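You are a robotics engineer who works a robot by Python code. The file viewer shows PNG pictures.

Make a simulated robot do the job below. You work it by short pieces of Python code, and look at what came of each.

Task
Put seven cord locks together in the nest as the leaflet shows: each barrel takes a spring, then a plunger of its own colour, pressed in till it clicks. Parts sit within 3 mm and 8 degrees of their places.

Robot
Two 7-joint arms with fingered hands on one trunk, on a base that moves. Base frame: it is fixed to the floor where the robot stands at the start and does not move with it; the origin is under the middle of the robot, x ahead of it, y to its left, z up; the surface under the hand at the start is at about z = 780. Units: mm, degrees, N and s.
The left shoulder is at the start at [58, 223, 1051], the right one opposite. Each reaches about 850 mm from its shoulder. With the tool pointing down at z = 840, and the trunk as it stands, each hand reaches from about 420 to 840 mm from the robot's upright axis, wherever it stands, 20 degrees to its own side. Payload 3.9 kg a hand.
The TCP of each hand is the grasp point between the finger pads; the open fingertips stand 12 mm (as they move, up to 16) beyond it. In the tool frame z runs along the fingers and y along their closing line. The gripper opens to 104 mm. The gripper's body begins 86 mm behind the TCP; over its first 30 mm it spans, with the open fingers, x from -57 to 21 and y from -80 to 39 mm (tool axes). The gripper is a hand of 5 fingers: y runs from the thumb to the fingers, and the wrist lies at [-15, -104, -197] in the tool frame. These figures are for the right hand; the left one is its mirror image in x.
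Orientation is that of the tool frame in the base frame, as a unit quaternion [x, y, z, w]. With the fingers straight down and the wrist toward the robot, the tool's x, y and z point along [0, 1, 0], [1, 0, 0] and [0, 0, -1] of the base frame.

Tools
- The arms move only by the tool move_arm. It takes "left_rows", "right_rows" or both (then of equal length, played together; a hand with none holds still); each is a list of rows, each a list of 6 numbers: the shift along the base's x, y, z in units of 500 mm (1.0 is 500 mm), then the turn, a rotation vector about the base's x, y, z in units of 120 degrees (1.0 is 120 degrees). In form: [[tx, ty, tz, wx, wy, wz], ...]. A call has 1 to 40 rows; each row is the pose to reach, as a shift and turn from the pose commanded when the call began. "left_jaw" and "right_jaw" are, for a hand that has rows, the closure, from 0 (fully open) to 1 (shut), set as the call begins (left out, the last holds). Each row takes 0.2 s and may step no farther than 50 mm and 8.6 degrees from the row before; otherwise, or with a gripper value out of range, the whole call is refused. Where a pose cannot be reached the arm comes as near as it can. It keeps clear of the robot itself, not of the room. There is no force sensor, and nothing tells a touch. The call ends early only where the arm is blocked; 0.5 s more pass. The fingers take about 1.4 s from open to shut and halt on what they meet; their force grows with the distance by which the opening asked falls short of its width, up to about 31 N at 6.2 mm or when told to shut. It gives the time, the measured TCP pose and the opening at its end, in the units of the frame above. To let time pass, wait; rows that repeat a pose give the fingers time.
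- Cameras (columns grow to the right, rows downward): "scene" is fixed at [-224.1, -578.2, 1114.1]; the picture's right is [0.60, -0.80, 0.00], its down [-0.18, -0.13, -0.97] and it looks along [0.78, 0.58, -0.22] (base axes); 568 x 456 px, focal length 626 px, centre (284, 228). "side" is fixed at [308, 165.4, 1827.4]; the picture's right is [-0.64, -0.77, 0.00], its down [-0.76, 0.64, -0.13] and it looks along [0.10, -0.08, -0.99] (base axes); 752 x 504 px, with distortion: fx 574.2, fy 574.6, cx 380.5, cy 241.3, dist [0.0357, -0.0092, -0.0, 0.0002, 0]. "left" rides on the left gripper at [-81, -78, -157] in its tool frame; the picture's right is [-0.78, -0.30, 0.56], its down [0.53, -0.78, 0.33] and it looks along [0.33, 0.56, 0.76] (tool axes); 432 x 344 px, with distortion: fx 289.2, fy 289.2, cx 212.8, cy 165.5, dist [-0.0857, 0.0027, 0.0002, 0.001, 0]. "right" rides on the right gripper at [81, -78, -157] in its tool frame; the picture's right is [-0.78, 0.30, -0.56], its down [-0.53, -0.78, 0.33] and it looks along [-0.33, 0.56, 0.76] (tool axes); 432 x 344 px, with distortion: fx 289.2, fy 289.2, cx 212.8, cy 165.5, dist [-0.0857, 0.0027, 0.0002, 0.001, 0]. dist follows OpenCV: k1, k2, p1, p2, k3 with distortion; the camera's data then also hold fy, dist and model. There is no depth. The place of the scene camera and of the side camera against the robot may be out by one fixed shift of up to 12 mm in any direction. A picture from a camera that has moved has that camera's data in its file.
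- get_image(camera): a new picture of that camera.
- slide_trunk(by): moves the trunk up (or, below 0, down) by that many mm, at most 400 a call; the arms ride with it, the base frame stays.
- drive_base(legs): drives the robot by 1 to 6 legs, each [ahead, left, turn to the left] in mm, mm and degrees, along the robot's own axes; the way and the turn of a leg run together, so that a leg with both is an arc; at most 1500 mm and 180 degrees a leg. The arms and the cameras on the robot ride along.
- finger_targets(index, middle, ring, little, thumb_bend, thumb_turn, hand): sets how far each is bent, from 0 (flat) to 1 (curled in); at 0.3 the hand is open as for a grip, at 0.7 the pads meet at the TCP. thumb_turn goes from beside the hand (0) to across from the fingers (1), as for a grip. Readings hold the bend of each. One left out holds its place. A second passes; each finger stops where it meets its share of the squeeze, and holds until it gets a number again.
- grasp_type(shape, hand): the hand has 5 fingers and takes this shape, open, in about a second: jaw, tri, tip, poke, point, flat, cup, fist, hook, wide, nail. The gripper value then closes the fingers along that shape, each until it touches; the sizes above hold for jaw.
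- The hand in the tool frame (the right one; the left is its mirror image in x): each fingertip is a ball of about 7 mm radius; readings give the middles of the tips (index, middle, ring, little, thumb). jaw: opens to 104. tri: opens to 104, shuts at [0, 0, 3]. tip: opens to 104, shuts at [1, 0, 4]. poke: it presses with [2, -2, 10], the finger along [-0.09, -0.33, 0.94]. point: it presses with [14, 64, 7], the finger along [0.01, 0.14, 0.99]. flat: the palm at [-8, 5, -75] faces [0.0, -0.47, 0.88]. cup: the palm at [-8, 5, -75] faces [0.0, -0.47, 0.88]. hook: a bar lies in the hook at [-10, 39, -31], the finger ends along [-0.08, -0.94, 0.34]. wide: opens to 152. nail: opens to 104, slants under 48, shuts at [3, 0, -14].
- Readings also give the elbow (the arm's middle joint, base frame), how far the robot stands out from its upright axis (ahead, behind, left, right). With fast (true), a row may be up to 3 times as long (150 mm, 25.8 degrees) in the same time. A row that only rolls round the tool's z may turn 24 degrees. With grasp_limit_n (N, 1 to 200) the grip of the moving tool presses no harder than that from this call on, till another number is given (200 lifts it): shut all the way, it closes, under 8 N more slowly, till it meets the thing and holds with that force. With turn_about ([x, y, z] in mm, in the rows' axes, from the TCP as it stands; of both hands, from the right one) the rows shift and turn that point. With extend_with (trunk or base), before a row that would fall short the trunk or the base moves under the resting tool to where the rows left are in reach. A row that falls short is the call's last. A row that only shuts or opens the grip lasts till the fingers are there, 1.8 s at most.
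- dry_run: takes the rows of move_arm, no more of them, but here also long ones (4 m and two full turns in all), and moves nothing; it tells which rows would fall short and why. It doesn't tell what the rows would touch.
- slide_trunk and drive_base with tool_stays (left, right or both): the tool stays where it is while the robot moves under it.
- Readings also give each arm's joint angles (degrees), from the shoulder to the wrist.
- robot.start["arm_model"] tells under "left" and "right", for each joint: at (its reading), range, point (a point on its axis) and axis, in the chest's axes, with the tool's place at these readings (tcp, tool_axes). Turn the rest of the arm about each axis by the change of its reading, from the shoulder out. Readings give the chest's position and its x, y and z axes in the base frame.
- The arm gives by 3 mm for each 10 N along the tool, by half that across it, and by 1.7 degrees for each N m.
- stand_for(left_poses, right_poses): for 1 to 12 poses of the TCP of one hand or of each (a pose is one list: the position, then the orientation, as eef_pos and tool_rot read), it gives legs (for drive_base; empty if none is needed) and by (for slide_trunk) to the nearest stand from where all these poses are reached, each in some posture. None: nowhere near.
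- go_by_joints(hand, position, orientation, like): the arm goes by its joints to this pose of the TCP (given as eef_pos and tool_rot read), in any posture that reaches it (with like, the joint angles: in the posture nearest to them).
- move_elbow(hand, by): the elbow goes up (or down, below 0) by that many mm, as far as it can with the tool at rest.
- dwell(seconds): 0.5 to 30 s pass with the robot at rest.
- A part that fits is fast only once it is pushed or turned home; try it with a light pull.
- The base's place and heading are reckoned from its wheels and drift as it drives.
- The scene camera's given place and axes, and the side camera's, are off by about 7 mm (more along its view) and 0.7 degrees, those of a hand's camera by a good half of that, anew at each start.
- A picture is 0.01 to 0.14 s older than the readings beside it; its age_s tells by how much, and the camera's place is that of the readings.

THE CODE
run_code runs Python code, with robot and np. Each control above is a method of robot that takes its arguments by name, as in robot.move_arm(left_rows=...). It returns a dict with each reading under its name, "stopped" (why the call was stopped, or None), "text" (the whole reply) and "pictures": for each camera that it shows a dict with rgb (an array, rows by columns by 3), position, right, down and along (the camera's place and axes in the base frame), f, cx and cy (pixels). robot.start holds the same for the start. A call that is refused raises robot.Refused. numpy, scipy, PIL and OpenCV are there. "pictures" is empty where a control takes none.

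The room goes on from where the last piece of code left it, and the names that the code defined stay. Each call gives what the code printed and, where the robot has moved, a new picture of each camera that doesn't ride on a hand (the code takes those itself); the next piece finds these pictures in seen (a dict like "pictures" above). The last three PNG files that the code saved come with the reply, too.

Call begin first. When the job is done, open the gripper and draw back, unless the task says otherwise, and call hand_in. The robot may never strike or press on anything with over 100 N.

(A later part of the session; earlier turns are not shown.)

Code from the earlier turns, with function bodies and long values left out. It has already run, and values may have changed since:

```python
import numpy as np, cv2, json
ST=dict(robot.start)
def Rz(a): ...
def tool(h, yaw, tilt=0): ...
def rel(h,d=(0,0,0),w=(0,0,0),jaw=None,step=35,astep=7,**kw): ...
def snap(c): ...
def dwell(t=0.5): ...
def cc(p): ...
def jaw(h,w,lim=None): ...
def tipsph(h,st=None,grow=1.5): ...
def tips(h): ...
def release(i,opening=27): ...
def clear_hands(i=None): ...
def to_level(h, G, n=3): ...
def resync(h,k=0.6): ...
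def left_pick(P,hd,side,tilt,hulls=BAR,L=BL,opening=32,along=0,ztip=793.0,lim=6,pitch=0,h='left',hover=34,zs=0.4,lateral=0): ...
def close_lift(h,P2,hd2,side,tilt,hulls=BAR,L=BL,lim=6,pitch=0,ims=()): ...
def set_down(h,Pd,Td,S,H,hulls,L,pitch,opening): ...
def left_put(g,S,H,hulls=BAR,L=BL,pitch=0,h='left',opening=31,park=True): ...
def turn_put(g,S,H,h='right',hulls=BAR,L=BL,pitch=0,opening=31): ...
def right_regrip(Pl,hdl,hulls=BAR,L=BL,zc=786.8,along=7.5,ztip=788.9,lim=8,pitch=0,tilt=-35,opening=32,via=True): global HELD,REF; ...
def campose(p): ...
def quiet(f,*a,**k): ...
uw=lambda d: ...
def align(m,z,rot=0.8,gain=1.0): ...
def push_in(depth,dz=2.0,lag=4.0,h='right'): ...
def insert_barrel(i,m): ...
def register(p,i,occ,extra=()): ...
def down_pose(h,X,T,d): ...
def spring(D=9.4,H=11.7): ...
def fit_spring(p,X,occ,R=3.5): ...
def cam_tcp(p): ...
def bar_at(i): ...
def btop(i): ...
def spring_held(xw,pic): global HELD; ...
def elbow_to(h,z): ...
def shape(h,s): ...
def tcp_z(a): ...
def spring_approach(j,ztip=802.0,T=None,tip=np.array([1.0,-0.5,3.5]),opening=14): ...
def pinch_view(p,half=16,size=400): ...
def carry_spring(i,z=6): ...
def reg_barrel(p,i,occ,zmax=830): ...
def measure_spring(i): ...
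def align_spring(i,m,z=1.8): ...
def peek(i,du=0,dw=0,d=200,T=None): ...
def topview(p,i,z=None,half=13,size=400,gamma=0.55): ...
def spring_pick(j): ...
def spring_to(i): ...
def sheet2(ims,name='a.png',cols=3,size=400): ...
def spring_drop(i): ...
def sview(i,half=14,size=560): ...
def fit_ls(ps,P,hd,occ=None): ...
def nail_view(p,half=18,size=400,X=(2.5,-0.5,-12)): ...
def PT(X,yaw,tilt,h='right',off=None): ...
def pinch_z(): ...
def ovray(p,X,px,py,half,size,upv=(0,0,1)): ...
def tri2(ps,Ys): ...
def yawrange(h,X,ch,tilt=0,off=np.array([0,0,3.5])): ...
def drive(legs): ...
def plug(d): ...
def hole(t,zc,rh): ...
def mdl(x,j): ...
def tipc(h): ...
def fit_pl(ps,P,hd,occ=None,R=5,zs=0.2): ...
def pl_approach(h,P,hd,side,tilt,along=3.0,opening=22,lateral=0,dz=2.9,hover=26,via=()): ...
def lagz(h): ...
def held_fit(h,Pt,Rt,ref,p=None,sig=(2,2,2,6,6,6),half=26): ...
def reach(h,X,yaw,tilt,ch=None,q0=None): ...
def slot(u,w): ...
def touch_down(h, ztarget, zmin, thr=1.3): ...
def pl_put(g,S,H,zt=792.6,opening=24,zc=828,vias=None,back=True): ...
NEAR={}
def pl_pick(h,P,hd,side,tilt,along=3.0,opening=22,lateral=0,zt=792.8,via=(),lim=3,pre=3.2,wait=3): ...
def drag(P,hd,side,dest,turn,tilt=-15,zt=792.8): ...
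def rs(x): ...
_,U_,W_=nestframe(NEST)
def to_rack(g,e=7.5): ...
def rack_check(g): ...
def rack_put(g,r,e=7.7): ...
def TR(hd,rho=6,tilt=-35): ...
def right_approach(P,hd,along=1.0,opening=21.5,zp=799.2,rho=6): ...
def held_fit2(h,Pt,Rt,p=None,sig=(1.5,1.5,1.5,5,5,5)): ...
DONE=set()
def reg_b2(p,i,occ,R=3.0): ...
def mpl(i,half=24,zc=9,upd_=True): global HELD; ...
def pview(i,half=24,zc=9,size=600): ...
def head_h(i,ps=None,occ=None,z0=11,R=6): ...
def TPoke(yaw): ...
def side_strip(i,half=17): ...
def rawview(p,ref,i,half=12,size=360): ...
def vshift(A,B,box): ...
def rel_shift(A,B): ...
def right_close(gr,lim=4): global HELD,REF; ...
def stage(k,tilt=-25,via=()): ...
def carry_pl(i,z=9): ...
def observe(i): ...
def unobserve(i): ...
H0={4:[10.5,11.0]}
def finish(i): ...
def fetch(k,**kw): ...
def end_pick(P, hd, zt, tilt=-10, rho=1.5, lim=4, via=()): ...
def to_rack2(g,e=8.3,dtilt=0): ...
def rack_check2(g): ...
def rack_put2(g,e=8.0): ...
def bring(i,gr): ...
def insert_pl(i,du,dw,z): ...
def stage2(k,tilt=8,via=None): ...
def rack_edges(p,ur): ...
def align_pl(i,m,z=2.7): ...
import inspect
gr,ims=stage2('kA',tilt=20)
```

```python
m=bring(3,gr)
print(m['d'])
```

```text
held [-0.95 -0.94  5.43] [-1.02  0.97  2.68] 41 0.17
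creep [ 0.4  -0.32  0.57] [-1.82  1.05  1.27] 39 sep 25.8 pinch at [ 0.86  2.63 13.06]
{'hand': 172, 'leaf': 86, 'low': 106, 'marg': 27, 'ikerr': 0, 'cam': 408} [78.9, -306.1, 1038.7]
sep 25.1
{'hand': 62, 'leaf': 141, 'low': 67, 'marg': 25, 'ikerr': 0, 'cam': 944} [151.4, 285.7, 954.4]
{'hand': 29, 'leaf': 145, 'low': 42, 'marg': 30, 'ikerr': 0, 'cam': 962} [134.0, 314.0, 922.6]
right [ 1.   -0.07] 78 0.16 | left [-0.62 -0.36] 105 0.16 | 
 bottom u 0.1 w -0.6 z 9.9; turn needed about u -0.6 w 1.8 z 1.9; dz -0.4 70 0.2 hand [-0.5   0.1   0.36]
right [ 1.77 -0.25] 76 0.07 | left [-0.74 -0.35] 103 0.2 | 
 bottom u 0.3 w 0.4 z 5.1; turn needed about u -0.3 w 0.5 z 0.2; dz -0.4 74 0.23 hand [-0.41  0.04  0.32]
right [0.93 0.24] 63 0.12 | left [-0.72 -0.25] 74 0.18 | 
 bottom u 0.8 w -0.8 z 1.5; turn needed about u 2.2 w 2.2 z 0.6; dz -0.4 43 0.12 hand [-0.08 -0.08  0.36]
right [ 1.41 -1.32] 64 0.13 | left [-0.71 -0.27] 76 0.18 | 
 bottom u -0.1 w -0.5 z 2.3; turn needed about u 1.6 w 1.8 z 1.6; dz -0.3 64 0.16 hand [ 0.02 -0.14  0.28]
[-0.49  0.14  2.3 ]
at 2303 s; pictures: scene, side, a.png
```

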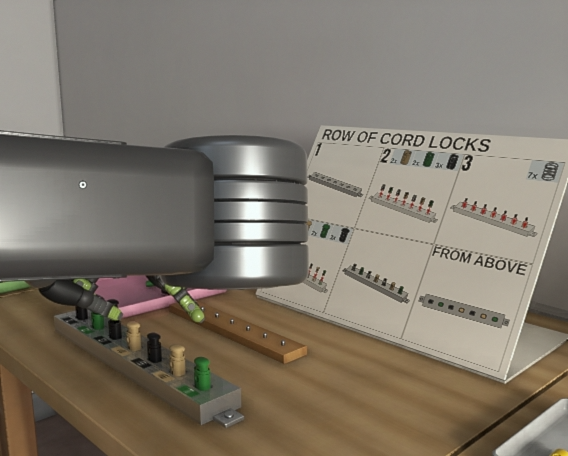

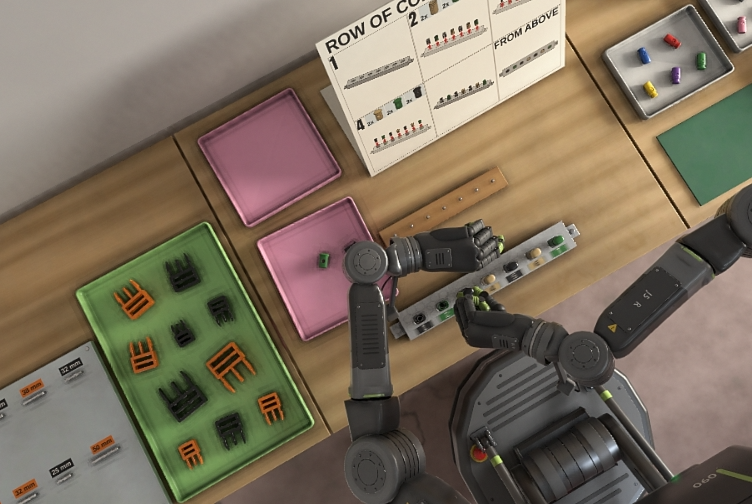

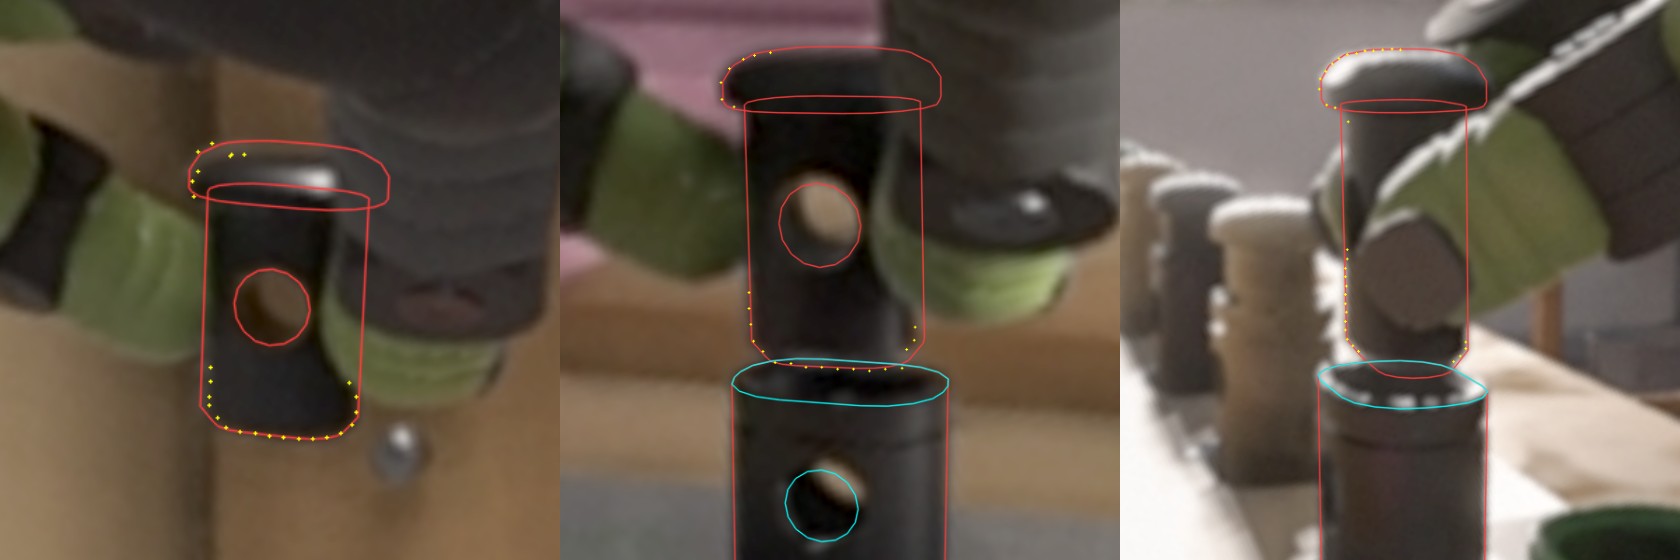

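```python
import dis
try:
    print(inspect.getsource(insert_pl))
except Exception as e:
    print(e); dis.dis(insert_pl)
```

```text
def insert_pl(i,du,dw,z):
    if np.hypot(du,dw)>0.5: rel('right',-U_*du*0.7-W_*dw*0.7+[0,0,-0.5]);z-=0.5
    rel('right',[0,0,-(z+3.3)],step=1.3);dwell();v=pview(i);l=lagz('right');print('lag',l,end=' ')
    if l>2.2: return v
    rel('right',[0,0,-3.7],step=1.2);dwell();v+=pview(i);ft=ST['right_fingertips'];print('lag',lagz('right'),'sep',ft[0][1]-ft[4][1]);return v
at 2303 s; pictures: none, as the robot has not moved
```

```python
v=insert_pl(3,-0.1,-0.5,2.3)
sheet2(v,'a.png',4,400)
```

```text
lag 1.5 lag 0.6 sep 25.1
at 2307 s; pictures: scene, side, a.png
```

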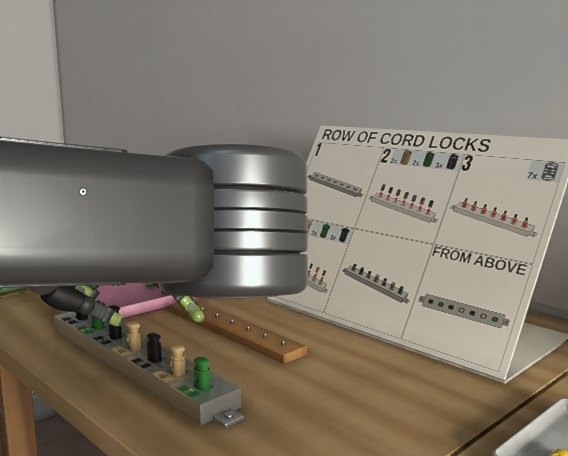

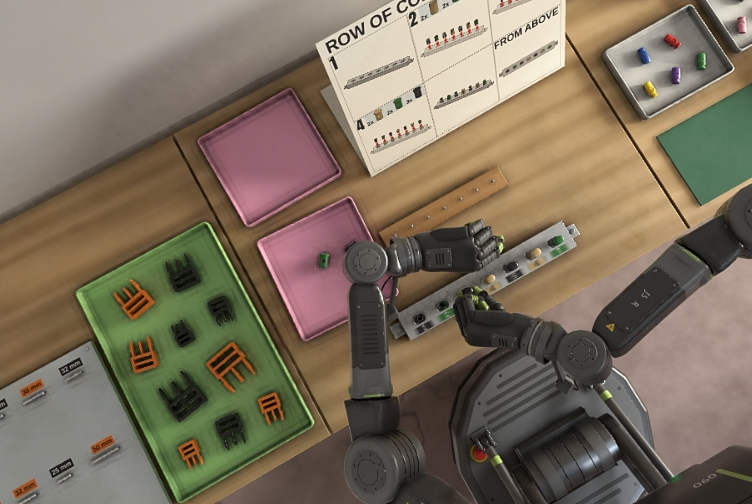

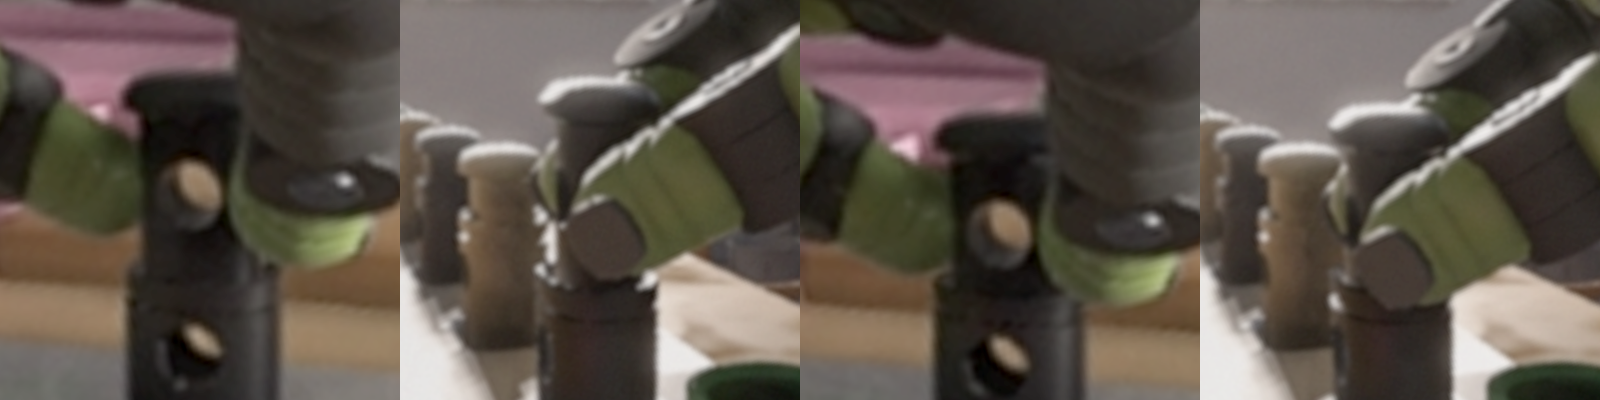

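```python
im0=finish(3)
NEAR.pop('kA',None)
gr,ims=stage2('gA')
print(gr['e']); sheet2(ims,'a.png',4,400)
```

```text
head 3 [11.2, 10.8]
seen [ 0.91 -0.85 -0.05] -45.7 66 0.16
off [-1.44  1.2  -0.17] 64
off [-1.55 -0.45 -0.23] 67
off [1.01 0.68 0.16] 66
off [-1.11 -0.19 -0.16] 61
down -1.0 [(792.9, 0.4), (792.0, 2.1)]
pinch in part frame [-1.25  6.5  13.05] [793.83 793.17]
held [-0.54 -0.82 -0.19] [-0.44 -0.37 -5.63] 52 0.17 sep 37.3
creep [-0.17  0.09 -0.03] [ 0.39 -0.78 -0.89] 51 sep 37.3
{'hand': 176, 'leaf': 89, 'low': 131, 'marg': 42, 'ikerr': 0, 'cam': 947}
in hand [0.35 0.1  0.29] 52 sep 37.5 edge 17.7 4.7 u -0.6 to edge 6.0 z 9.8 hd -100.6
[edge default] 24.9 2.6 in hand [ 0.44 -0.3   0.24] 51 sep 36.7 edge 19.2 0 u 0.1 to edge 8.9 z 4.9 hd -100.4
[edge default] 24.6 2.5 in hand [ 0.48 -0.26  0.2 ] 52 sep 36.7 edge 19.2 0 u 1.5 to edge 8.0 z 5.3 hd -101.0
down 0.2 [(802.5, -0.6), (801.6, 0.1), (800.7, 0.6), (799.8, 1.5)]
[edge default] 24.2 2.5 in hand [ 0.88 -0.36  0.19] 51 sep 36.0 edge 19.2 0 u 1.6 to edge 8.5 z 2.7 hd -102.3
lies u 0.8 to edge 9.2 hd -103.8 70 0.24
seen [ 1.1  0.  -0. ] -102.6 65 0.14 to edge 10.2
off [  1.5  -0.6 -13.4] -99.8 48 0.11
off [ 1.8  0.5 -0.1] -102.8 62 0.16
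off [0.6 0.  0.2] -103.3 67 0.17
down -1.4 [(800.4, 0.6), (799.5, 1.1), (798.6, 1.2), (797.7, 1.5)]
pinch in part frame [ 1.43  0.73 14.52] tips [797.26 801.85] lag 0.1
[1.43 0.73 1.27]
at 2383 s; pictures: scene, side, a.png
```

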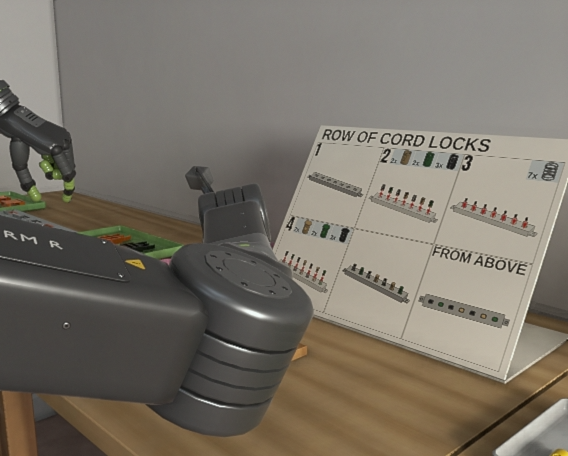

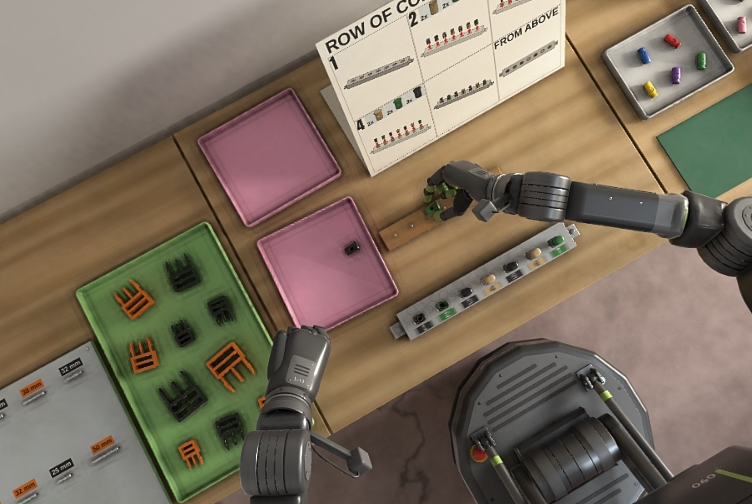

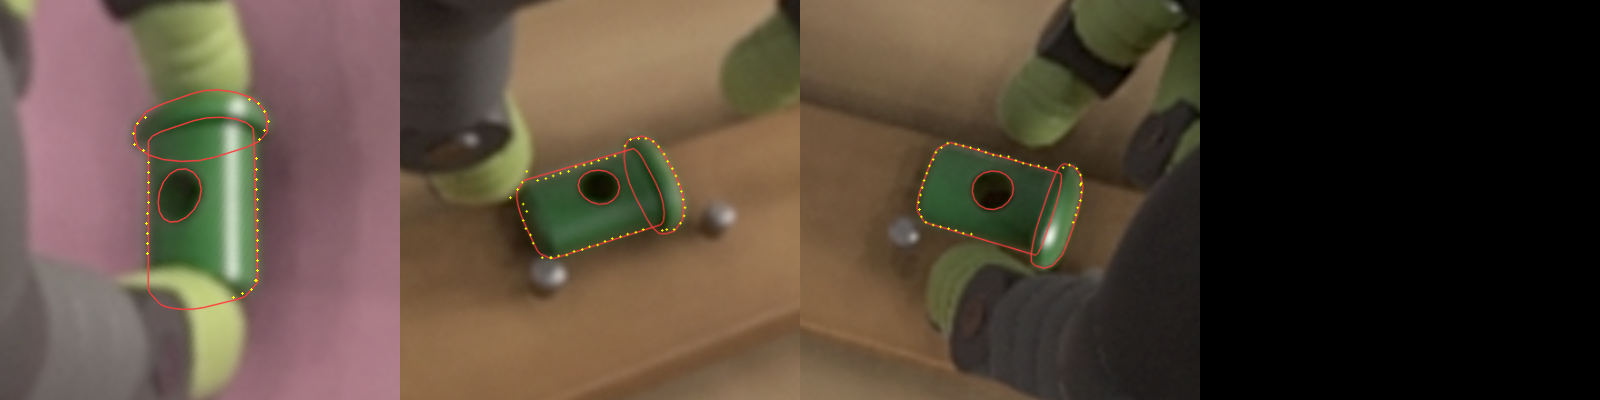

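```python
NEAR.pop('gA',None)
m=bring(2,gr)
print(m['d'], m['d']@U_, m['d']@W_)
```

```text
held [ 0.73 -1.99  6.36] [0.95 4.29 5.02] 45 0.14
creep [0.34 0.12 0.59] [-1.09  0.01  2.36] 44 sep 25.9 pinch at [ 1.86  2.08 14.88]
{'hand': 127, 'leaf': 86, 'low': 114, 'marg': 26, 'ikerr': 0, 'cam': 407} [89.2, -255.8, 1052.6]
sep 26.5
{'hand': 57, 'leaf': 162, 'low': 79, 'marg': 20, 'ikerr': 0, 'cam': 957} [145.5, 311.6, 956.7]
{'hand': 31, 'leaf': 167, 'low': 42, 'marg': 26, 'ikerr': 0, 'cam': 982} [127.6, 338.4, 928.8]
right [ 1.11 -0.46] 78 0.28 | left [-0.56  0.27] 101 0.18 | 
 bottom u 0.6 w -2.3 z 9.3; turn needed about u 2.2 w 0.9 z 5.8; dz 0.1 79 0.18 hand [-0.62 -0.44  1.13]
right [ 0.88 -1.37] 77 0.27 | left [-0.62  0.27] 84 0.22 | 
 bottom u 1.5 w -0.3 z 4.7; turn needed about u -1.7 w 0.6 z 2.6; dz -0.2 82 0.22 hand [-0.74 -0.41  1.17]
right [ 2.06 -0.47] 67 0.29 | left [-0.64  0.44] 76 0.34 | 
 bottom u 0.7 w 0.2 z 1.8; turn needed about u 1.3 w 2.3 z 3.2; dz -0.1 58 0.24 hand [-0.44 -0.49  1.02]
[ 0.09 -0.72  1.83] 0.6908117661527983 0.2159149315253259
at 2406 s; pictures: scene, side, a.png
```

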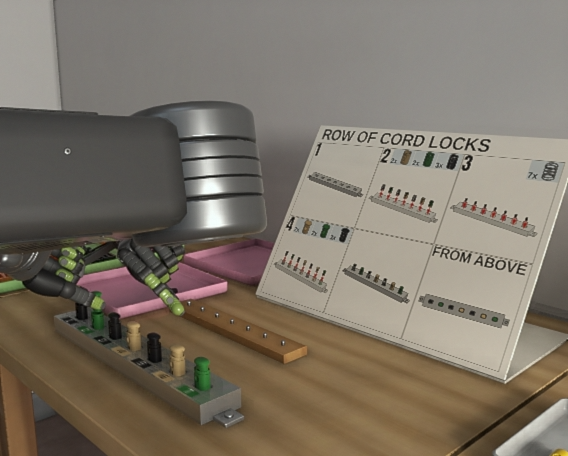

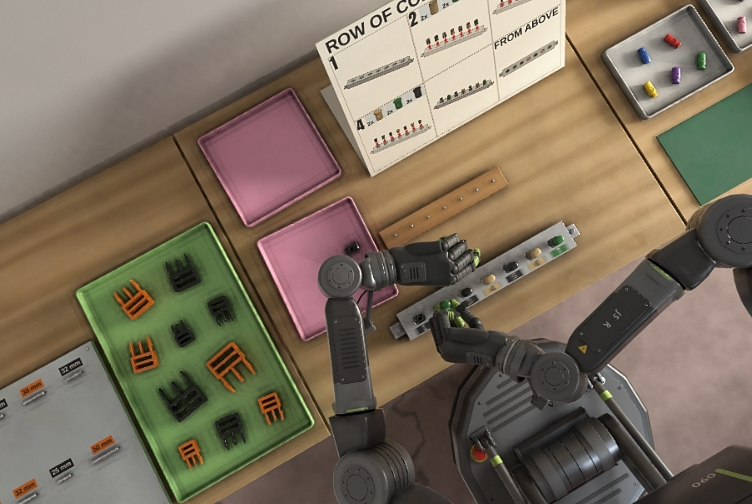

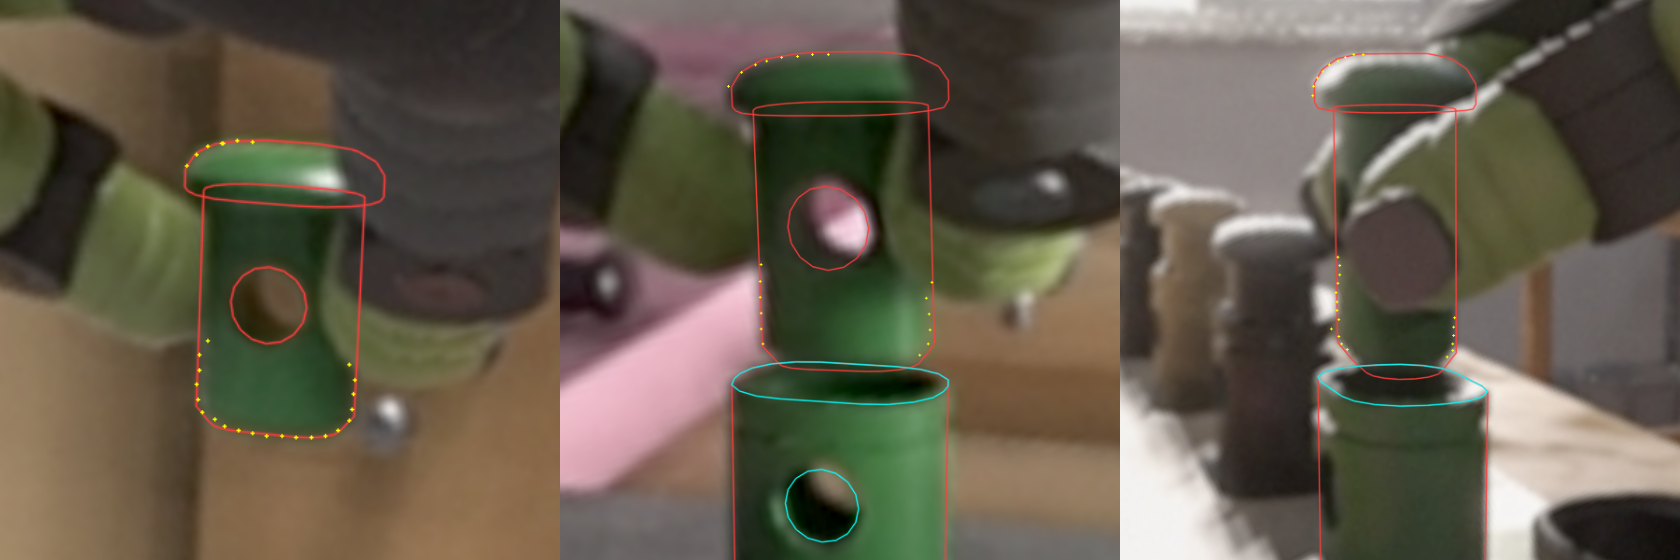

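```python
v=insert_pl(2,0.7,0.2,1.8)
sheet2(v,'a.png',4,400)
```

```text
lag -1.7 lag -0.5 sep 26.5
at 2410 s; pictures: scene, side, a.png
```

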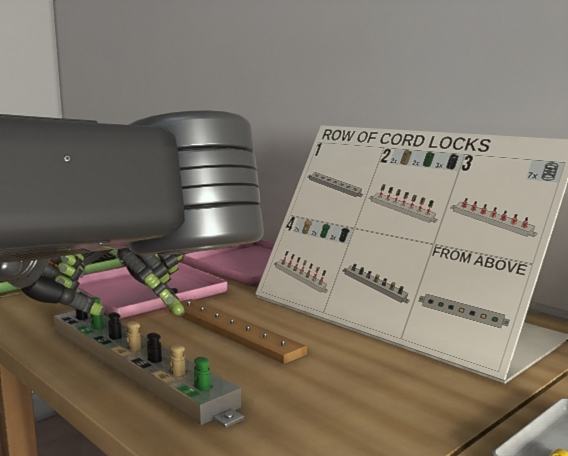

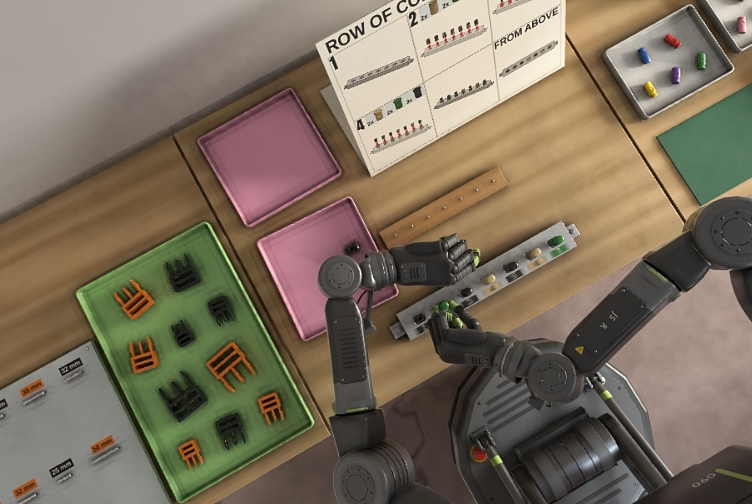

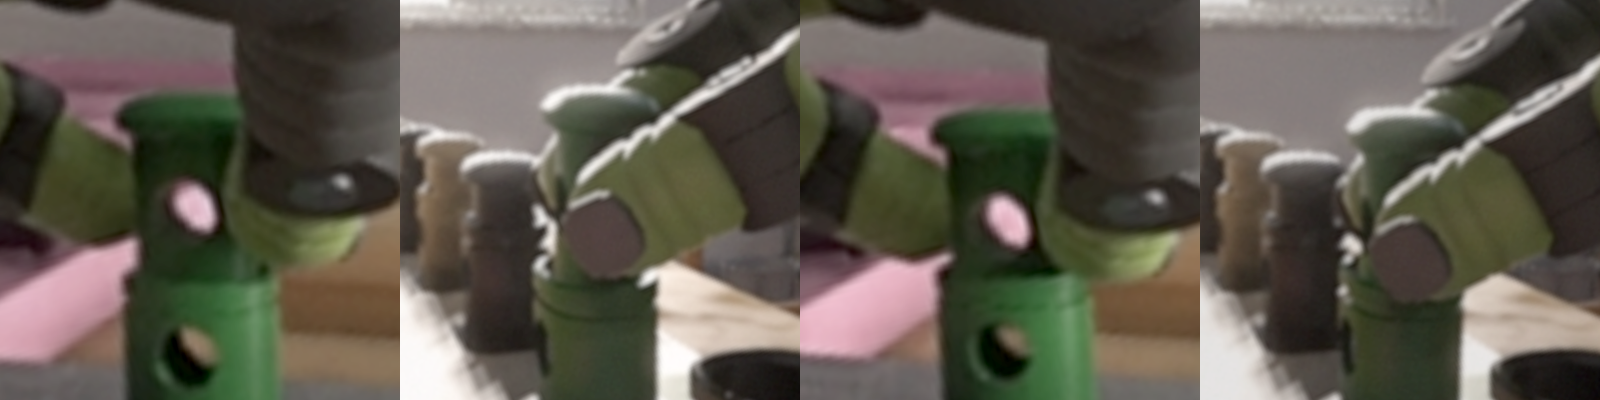

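```python
im0=finish(2)
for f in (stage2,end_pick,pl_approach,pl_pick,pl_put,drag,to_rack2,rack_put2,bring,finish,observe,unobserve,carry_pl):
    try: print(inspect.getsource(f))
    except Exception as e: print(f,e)
```

```text
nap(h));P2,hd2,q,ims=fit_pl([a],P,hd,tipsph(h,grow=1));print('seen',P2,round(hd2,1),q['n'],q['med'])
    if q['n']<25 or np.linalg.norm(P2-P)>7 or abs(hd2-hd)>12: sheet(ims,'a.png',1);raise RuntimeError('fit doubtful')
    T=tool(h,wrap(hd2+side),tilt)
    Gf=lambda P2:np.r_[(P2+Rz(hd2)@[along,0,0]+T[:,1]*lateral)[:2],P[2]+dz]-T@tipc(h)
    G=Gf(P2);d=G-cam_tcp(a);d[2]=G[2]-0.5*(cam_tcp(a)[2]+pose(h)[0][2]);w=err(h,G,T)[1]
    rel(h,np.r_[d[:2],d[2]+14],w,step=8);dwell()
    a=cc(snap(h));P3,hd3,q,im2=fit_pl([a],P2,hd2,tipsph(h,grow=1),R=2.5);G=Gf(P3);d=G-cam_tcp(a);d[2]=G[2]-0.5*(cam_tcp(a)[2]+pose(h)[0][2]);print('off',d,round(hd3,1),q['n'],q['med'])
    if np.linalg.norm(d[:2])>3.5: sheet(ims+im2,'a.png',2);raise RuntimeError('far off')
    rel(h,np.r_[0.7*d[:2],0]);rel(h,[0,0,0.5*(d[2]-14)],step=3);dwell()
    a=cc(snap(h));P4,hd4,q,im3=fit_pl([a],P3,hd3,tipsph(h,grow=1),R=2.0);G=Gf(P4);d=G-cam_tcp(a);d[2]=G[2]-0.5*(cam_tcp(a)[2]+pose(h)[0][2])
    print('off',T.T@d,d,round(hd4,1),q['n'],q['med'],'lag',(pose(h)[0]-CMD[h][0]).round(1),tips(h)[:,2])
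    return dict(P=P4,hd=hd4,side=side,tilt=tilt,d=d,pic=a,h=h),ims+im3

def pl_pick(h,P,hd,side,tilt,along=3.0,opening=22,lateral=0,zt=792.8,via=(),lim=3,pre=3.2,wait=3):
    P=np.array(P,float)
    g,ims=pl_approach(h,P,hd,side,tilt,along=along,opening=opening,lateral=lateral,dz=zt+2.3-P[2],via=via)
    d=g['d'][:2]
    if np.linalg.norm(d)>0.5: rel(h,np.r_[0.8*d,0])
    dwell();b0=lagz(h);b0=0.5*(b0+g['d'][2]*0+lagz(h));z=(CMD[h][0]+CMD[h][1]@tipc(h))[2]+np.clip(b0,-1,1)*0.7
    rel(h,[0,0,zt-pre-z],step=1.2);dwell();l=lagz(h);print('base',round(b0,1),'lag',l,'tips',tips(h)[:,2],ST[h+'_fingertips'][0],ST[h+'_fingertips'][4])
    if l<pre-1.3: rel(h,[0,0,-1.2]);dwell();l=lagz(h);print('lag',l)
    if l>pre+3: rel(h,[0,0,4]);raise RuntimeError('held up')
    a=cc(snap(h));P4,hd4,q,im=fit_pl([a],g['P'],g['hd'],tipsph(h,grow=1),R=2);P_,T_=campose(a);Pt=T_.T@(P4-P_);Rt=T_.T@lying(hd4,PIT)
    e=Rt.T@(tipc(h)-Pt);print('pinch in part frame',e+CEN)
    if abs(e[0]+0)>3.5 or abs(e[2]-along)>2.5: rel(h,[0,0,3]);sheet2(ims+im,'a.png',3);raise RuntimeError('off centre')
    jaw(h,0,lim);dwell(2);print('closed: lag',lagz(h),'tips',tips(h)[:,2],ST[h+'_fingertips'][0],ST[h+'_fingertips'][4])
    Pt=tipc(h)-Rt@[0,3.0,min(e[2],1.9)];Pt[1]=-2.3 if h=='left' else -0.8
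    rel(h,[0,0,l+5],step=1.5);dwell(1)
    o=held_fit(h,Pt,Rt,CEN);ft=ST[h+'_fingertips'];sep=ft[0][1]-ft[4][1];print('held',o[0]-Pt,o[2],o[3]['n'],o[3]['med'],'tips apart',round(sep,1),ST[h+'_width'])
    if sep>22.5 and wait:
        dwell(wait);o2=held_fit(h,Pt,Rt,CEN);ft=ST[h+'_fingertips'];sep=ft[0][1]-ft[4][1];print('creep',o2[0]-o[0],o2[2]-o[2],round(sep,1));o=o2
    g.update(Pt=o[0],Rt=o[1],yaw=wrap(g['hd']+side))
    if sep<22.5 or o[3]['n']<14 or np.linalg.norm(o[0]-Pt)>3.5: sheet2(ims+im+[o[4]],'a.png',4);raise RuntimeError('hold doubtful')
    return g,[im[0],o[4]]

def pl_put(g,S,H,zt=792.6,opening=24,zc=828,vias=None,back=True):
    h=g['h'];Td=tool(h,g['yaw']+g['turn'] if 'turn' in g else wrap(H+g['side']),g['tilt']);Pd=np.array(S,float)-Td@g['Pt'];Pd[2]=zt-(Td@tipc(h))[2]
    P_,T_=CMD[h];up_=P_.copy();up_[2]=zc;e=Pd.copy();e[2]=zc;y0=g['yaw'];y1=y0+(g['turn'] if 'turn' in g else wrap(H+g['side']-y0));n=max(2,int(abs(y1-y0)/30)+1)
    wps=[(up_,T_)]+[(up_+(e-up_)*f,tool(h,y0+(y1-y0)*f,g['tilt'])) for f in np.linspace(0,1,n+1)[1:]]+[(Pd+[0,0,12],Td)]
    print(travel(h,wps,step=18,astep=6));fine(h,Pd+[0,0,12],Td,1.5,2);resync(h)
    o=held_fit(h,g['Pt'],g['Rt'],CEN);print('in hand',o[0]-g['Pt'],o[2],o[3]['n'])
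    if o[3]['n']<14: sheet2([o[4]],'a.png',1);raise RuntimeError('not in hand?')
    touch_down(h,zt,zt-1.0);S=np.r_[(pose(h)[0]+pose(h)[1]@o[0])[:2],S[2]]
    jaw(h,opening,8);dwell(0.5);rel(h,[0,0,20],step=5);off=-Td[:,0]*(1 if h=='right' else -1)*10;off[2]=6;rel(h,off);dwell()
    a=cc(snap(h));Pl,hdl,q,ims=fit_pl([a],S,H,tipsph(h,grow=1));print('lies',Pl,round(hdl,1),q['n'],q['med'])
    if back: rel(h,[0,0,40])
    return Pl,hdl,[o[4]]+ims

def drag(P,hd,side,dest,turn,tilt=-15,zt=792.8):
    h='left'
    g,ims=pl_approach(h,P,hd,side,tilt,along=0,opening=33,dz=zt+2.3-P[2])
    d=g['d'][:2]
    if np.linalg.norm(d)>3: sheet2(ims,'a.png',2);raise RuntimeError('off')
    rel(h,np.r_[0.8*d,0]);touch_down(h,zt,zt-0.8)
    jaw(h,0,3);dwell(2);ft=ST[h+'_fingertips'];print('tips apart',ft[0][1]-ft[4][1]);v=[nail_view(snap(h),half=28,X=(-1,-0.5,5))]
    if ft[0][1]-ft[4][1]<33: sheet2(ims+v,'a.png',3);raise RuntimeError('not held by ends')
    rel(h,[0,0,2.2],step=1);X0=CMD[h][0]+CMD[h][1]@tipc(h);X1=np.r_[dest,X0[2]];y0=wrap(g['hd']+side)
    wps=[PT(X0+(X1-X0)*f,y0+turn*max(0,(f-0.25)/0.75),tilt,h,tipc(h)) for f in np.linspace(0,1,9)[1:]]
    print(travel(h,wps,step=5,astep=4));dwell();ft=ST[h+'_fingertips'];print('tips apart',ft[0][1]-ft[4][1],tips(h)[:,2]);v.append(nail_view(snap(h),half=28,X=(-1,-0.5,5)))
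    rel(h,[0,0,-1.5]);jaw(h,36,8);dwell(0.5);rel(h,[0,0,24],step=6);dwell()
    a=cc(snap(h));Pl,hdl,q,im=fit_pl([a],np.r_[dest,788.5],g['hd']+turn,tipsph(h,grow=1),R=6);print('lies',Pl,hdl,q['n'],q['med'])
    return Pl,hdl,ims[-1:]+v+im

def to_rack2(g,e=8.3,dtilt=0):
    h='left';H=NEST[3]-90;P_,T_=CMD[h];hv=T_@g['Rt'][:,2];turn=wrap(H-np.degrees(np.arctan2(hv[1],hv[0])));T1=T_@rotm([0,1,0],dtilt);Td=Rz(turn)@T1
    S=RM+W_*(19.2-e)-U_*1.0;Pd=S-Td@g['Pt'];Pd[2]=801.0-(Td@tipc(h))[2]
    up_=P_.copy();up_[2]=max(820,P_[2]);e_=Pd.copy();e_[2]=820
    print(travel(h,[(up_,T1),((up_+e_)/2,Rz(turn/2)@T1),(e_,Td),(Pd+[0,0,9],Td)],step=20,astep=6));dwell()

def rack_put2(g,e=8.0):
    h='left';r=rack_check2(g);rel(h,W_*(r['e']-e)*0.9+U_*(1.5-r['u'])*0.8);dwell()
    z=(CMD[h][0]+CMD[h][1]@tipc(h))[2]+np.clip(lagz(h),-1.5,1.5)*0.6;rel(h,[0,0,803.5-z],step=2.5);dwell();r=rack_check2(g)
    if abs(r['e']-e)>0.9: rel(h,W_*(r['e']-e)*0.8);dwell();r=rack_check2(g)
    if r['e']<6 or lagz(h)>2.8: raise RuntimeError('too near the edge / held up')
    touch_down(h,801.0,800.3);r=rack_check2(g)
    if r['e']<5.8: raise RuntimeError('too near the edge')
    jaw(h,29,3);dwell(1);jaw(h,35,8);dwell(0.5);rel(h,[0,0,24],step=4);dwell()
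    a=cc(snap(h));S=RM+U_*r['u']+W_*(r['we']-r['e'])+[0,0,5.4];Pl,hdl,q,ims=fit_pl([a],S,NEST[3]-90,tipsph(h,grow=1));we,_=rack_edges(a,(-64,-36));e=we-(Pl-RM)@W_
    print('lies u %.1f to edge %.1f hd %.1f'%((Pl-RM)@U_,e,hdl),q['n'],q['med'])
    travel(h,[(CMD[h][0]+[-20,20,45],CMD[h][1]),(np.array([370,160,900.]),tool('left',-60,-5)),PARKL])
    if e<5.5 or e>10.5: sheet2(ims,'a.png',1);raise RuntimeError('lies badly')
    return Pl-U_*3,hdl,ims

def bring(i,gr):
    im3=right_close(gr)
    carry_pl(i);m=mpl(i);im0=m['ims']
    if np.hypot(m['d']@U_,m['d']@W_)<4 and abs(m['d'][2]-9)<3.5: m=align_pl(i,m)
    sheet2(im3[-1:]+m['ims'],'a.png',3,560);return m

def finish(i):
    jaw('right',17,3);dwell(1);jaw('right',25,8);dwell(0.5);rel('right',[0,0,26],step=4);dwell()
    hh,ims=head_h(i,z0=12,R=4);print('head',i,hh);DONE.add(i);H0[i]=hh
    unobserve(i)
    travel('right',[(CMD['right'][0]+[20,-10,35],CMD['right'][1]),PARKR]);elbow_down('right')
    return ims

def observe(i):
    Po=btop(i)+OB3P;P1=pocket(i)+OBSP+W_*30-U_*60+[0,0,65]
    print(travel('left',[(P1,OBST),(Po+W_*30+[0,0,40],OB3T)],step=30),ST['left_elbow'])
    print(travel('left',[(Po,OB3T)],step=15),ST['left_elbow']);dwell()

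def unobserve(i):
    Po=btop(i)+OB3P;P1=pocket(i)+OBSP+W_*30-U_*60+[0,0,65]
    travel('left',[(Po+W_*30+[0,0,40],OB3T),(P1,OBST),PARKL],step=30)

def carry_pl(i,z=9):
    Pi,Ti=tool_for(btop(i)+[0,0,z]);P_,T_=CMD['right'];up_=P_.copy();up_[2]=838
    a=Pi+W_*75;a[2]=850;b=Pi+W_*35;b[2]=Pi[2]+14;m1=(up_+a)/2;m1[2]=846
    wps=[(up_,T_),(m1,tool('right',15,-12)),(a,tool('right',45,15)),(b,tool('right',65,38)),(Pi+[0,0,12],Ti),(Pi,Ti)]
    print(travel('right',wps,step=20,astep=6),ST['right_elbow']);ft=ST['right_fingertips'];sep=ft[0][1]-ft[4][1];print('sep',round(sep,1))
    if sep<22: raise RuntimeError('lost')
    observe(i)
at 2424 s; pictures: scene, side
```

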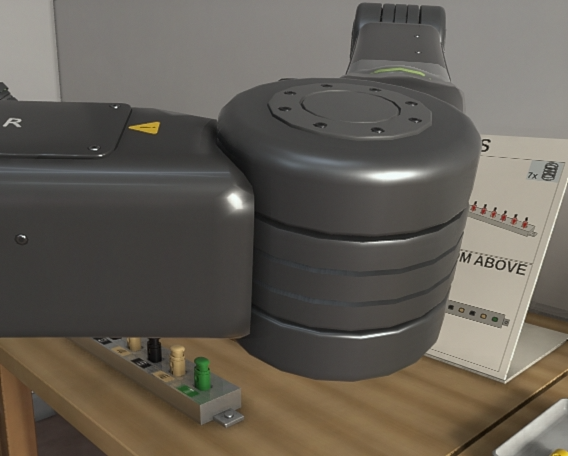

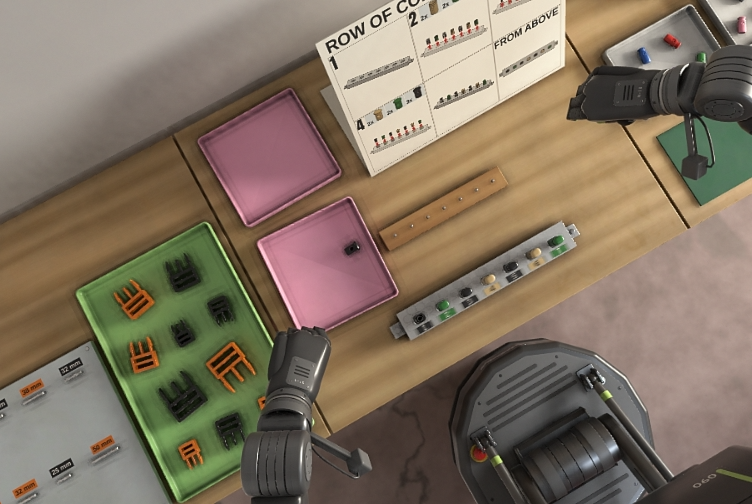

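```python
print(H0)
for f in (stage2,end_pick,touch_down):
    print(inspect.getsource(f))
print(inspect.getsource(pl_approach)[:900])
P,hd=NEAR['kC']
print(Rz(12.7)@(P-np.array([433,197,788.5])))
```

```text
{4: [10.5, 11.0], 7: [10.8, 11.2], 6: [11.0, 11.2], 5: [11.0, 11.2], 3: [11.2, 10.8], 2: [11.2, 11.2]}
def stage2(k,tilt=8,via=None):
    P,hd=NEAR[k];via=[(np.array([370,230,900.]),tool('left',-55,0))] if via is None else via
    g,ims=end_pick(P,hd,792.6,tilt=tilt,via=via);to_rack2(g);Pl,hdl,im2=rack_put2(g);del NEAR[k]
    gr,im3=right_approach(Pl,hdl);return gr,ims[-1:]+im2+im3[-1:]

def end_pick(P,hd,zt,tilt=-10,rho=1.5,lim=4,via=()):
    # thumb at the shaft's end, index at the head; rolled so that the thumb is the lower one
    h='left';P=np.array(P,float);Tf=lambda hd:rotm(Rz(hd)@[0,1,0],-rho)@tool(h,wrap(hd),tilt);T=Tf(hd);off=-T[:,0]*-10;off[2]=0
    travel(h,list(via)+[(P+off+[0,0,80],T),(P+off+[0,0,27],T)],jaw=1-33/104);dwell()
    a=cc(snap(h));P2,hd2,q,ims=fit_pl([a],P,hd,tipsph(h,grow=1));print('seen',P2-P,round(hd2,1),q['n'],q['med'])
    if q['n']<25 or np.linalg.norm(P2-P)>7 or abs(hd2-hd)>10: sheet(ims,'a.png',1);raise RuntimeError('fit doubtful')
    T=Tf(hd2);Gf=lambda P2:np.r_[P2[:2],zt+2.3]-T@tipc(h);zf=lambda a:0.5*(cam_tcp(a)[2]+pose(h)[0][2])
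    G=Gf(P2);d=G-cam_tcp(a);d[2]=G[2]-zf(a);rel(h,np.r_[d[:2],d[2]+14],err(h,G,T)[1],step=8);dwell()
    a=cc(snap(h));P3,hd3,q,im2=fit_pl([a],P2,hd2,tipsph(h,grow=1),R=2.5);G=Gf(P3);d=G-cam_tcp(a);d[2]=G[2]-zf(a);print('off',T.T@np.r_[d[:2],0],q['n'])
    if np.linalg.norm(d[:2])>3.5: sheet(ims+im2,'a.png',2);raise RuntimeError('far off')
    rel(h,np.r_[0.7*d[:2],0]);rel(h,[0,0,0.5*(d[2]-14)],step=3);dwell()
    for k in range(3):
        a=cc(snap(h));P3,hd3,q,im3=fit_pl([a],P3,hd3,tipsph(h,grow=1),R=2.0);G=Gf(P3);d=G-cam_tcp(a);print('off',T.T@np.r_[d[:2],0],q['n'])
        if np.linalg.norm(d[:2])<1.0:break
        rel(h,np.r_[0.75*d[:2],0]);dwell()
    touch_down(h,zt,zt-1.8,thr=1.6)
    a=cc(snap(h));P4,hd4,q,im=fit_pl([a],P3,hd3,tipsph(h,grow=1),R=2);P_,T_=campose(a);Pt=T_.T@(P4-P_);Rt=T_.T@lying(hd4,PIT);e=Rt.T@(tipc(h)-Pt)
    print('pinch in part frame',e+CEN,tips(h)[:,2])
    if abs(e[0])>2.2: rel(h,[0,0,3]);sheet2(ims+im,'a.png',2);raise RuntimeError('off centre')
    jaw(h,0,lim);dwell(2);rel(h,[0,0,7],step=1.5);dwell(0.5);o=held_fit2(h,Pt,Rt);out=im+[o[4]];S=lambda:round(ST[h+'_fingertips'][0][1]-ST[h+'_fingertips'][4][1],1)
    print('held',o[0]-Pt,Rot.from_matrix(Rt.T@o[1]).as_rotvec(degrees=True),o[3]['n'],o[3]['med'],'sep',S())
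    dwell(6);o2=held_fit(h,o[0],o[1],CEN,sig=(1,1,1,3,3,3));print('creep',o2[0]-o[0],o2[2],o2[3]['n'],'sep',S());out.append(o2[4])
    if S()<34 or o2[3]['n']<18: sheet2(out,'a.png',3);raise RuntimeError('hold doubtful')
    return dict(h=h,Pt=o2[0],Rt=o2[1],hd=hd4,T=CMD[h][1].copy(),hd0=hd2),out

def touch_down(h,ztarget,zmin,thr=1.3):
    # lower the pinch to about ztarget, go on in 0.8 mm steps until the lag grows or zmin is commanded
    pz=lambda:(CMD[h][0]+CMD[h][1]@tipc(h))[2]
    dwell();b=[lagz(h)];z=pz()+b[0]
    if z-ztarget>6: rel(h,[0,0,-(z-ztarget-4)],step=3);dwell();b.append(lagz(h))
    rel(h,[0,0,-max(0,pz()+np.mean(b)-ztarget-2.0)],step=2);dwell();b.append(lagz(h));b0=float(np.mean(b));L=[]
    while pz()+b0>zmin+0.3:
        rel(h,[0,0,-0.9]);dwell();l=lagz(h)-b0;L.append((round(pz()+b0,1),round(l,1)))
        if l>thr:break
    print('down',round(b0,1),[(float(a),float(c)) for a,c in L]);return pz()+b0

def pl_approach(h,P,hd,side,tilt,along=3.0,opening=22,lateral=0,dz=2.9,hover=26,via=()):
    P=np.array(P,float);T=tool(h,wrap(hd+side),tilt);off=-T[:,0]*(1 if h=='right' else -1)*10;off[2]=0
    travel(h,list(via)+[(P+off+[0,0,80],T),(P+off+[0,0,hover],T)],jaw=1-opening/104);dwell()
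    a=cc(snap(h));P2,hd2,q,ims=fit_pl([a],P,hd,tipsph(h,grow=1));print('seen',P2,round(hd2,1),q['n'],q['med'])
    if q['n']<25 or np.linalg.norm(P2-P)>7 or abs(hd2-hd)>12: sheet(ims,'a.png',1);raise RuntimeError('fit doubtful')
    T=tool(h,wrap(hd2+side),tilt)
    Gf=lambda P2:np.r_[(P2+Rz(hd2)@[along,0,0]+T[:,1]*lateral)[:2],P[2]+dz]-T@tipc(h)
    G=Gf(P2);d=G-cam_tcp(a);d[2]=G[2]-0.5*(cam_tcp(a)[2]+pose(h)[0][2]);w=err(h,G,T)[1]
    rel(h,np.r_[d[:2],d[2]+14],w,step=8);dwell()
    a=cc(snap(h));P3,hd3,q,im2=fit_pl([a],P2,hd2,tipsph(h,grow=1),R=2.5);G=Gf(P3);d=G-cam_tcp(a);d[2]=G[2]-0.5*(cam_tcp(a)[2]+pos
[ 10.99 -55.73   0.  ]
at 2424 s; pictures: none, as the robot has not moved
```

```python
def drag_w(P,hd,side,dest,tilt=-15,zt=792.8,via=()):
    h='left'
    g,ims=pl_approach(h,P,hd,side,tilt,along=0,opening=23,dz=zt+2.3-P[2],via=via)
    d=g['d'][:2]
    if np.linalg.norm(d)>3: sheet2(ims,'a.png',2);raise RuntimeError('off')
    if np.linalg.norm(d)>0.7: rel(h,np.r_[0.8*d,0])
    touch_down(h,zt,zt-1.6,thr=1.5)
    jaw(h,0,2.5);dwell(1.5);S=lambda:round(ST[h+'_fingertips'][0][1]-ST[h+'_fingertips'][4][1],1);print('tips apart',S());v=[nail_view(snap(h),half=28,X=(-1,-0.5,5))]
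    if S()<22: sheet2(ims+v,'a.png',3);raise RuntimeError('not held')
    rel(h,[0,0,1.8],step=1);dd=np.r_[np.array(dest)-g['P'][:2],0]
    rel(h,dd,step=4);dwell();print('tips apart',S(),tips(h)[:,2]);v.append(nail_view(snap(h),half=28,X=(-1,-0.5,5)))
    jaw(h,25,8);dwell(0.5);rel(h,[0,0,24],step=6);dwell()
    a=cc(snap(h));Pl,hdl,q,im=fit_pl([a],np.r_[dest,788.5],g['hd'],tipsph(h,grow=1),R=6);print('lies',Pl,hdl,q['n'],q['med'])
    return Pl,hdl,ims[-1:]+v+im
P,hd=NEAR['kC']
dest=(P+Rz(-12.7)@np.array([0,38,0]))[:2]
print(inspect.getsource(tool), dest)
Pl,hdl,ims=drag_w(P,hd,90,dest,tilt=-15,via=[(np.array([370,200,900.]),tool('left',-10,-15))])
sheet2(ims,'a.png',4,400)
```

```text
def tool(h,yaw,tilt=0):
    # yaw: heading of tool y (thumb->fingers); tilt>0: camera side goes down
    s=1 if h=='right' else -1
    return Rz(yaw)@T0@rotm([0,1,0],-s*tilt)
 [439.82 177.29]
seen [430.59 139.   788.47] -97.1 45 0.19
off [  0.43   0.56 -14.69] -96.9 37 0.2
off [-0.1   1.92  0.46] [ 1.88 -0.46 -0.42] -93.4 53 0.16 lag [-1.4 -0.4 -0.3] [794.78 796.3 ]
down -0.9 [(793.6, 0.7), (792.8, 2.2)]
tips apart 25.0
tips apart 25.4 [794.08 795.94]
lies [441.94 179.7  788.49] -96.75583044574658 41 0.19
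at 2446 s; pictures: scene, side, a.png
```

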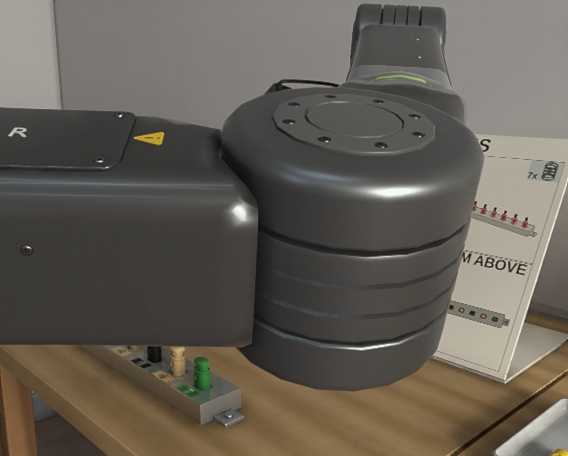

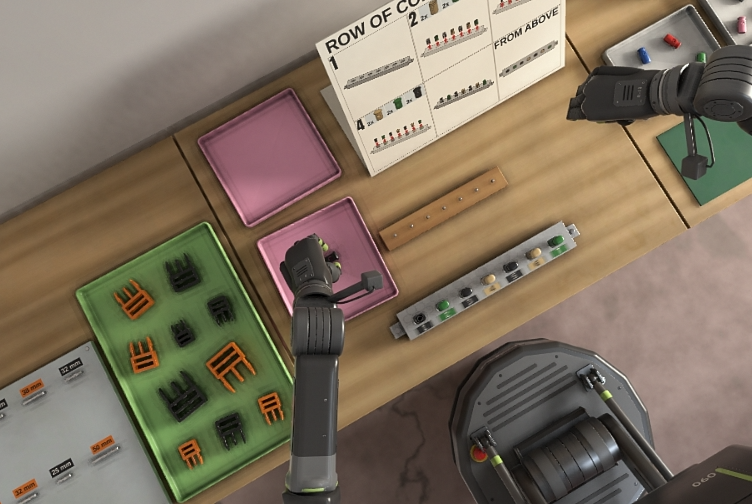

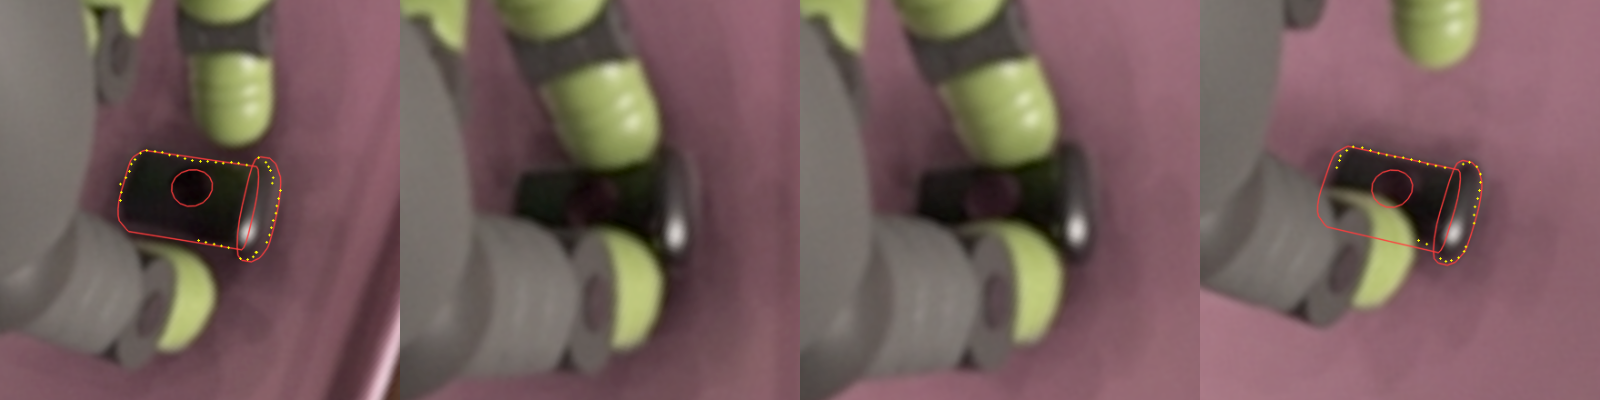

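```python
NEAR['kC']=(Pl.copy(),hdl)
rel('left',[0,0,45])
gr,ims=stage2('kC',tilt=20)
print(gr['e']); sheet2(ims,'a.png',4,400)
```

```text
seen [ 0.02  0.53 -0.06] -95.2 67 0.33
off [0.36 1.22 0.16] 63
off [-1.14 -0.72 -0.43] 63
off [-1.08 -0.61 -0.41] 63
off [0.53 0.99 0.22] 58
down -0.8 [(793.5, 0.9), (792.6, 1.1), (791.7, 1.6), (790.8, 2.5)]
pinch in part frame [ 0.56  5.14 14.12] [793.95 793.56]
held [-0.1   1.84  0.78] [ -1.89   2.89 -10.02] 48 0.15 sep 36.7
creep [0.07 0.13 0.23] [-0.17 -1.47  0.35] 48 sep 36.7
{'hand': 179, 'leaf': 103, 'low': 125, 'marg': 50, 'ikerr': 0, 'cam': 985}
[edge default] 19.2 1.6 in hand [0.09 0.12 0.15] 48 sep 36.7 edge 19.2 0 u 0.8 to edge 8.0 z 13.5 hd -99.5
[edge default] 25.1 1.8 in hand [ 0.01 -0.06  0.13] 46 sep 36.7 edge 19.2 0 u -0.1 to edge 7.2 z 5.5 hd -100.1
down 0.2 [(802.0, 0.6), (801.2, 0.8), (800.2, 1.5)]
[edge default] 24.7 1.8 in hand [ 0.22 -0.25  0.04] 46 sep 36.7 edge 19.2 0 u -0.9 to edge 6.7 z 3.0 hd -100.8
[edge default] 17.5 2.4 lies u -0.9 to edge 9.0 hd -94.3 65 0.32
seen [ 2.8  1.  -0. ] -99.2 52 0.13 to edge 8.3
off [ -0.6  -1.7 -11.9] -99.2 46 0.13
off [-1.7  1.3 -0.3] -98.2 66 0.13
off [ 0.4 -1.2  0.3] -101.9 59 0.15
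off [0.1 0.5 0.4] -98.0 70 0.13
down -2.5 [(800.3, 1.3), (799.4, 0.1), (798.5, 0.8)]
pinch in part frame [-1.77  0.53 15.8 ] tips [797.7  802.51] lag -1.7
[-1.77  0.53  2.55]
at 2509 s; pictures: scene, side, a.png
```

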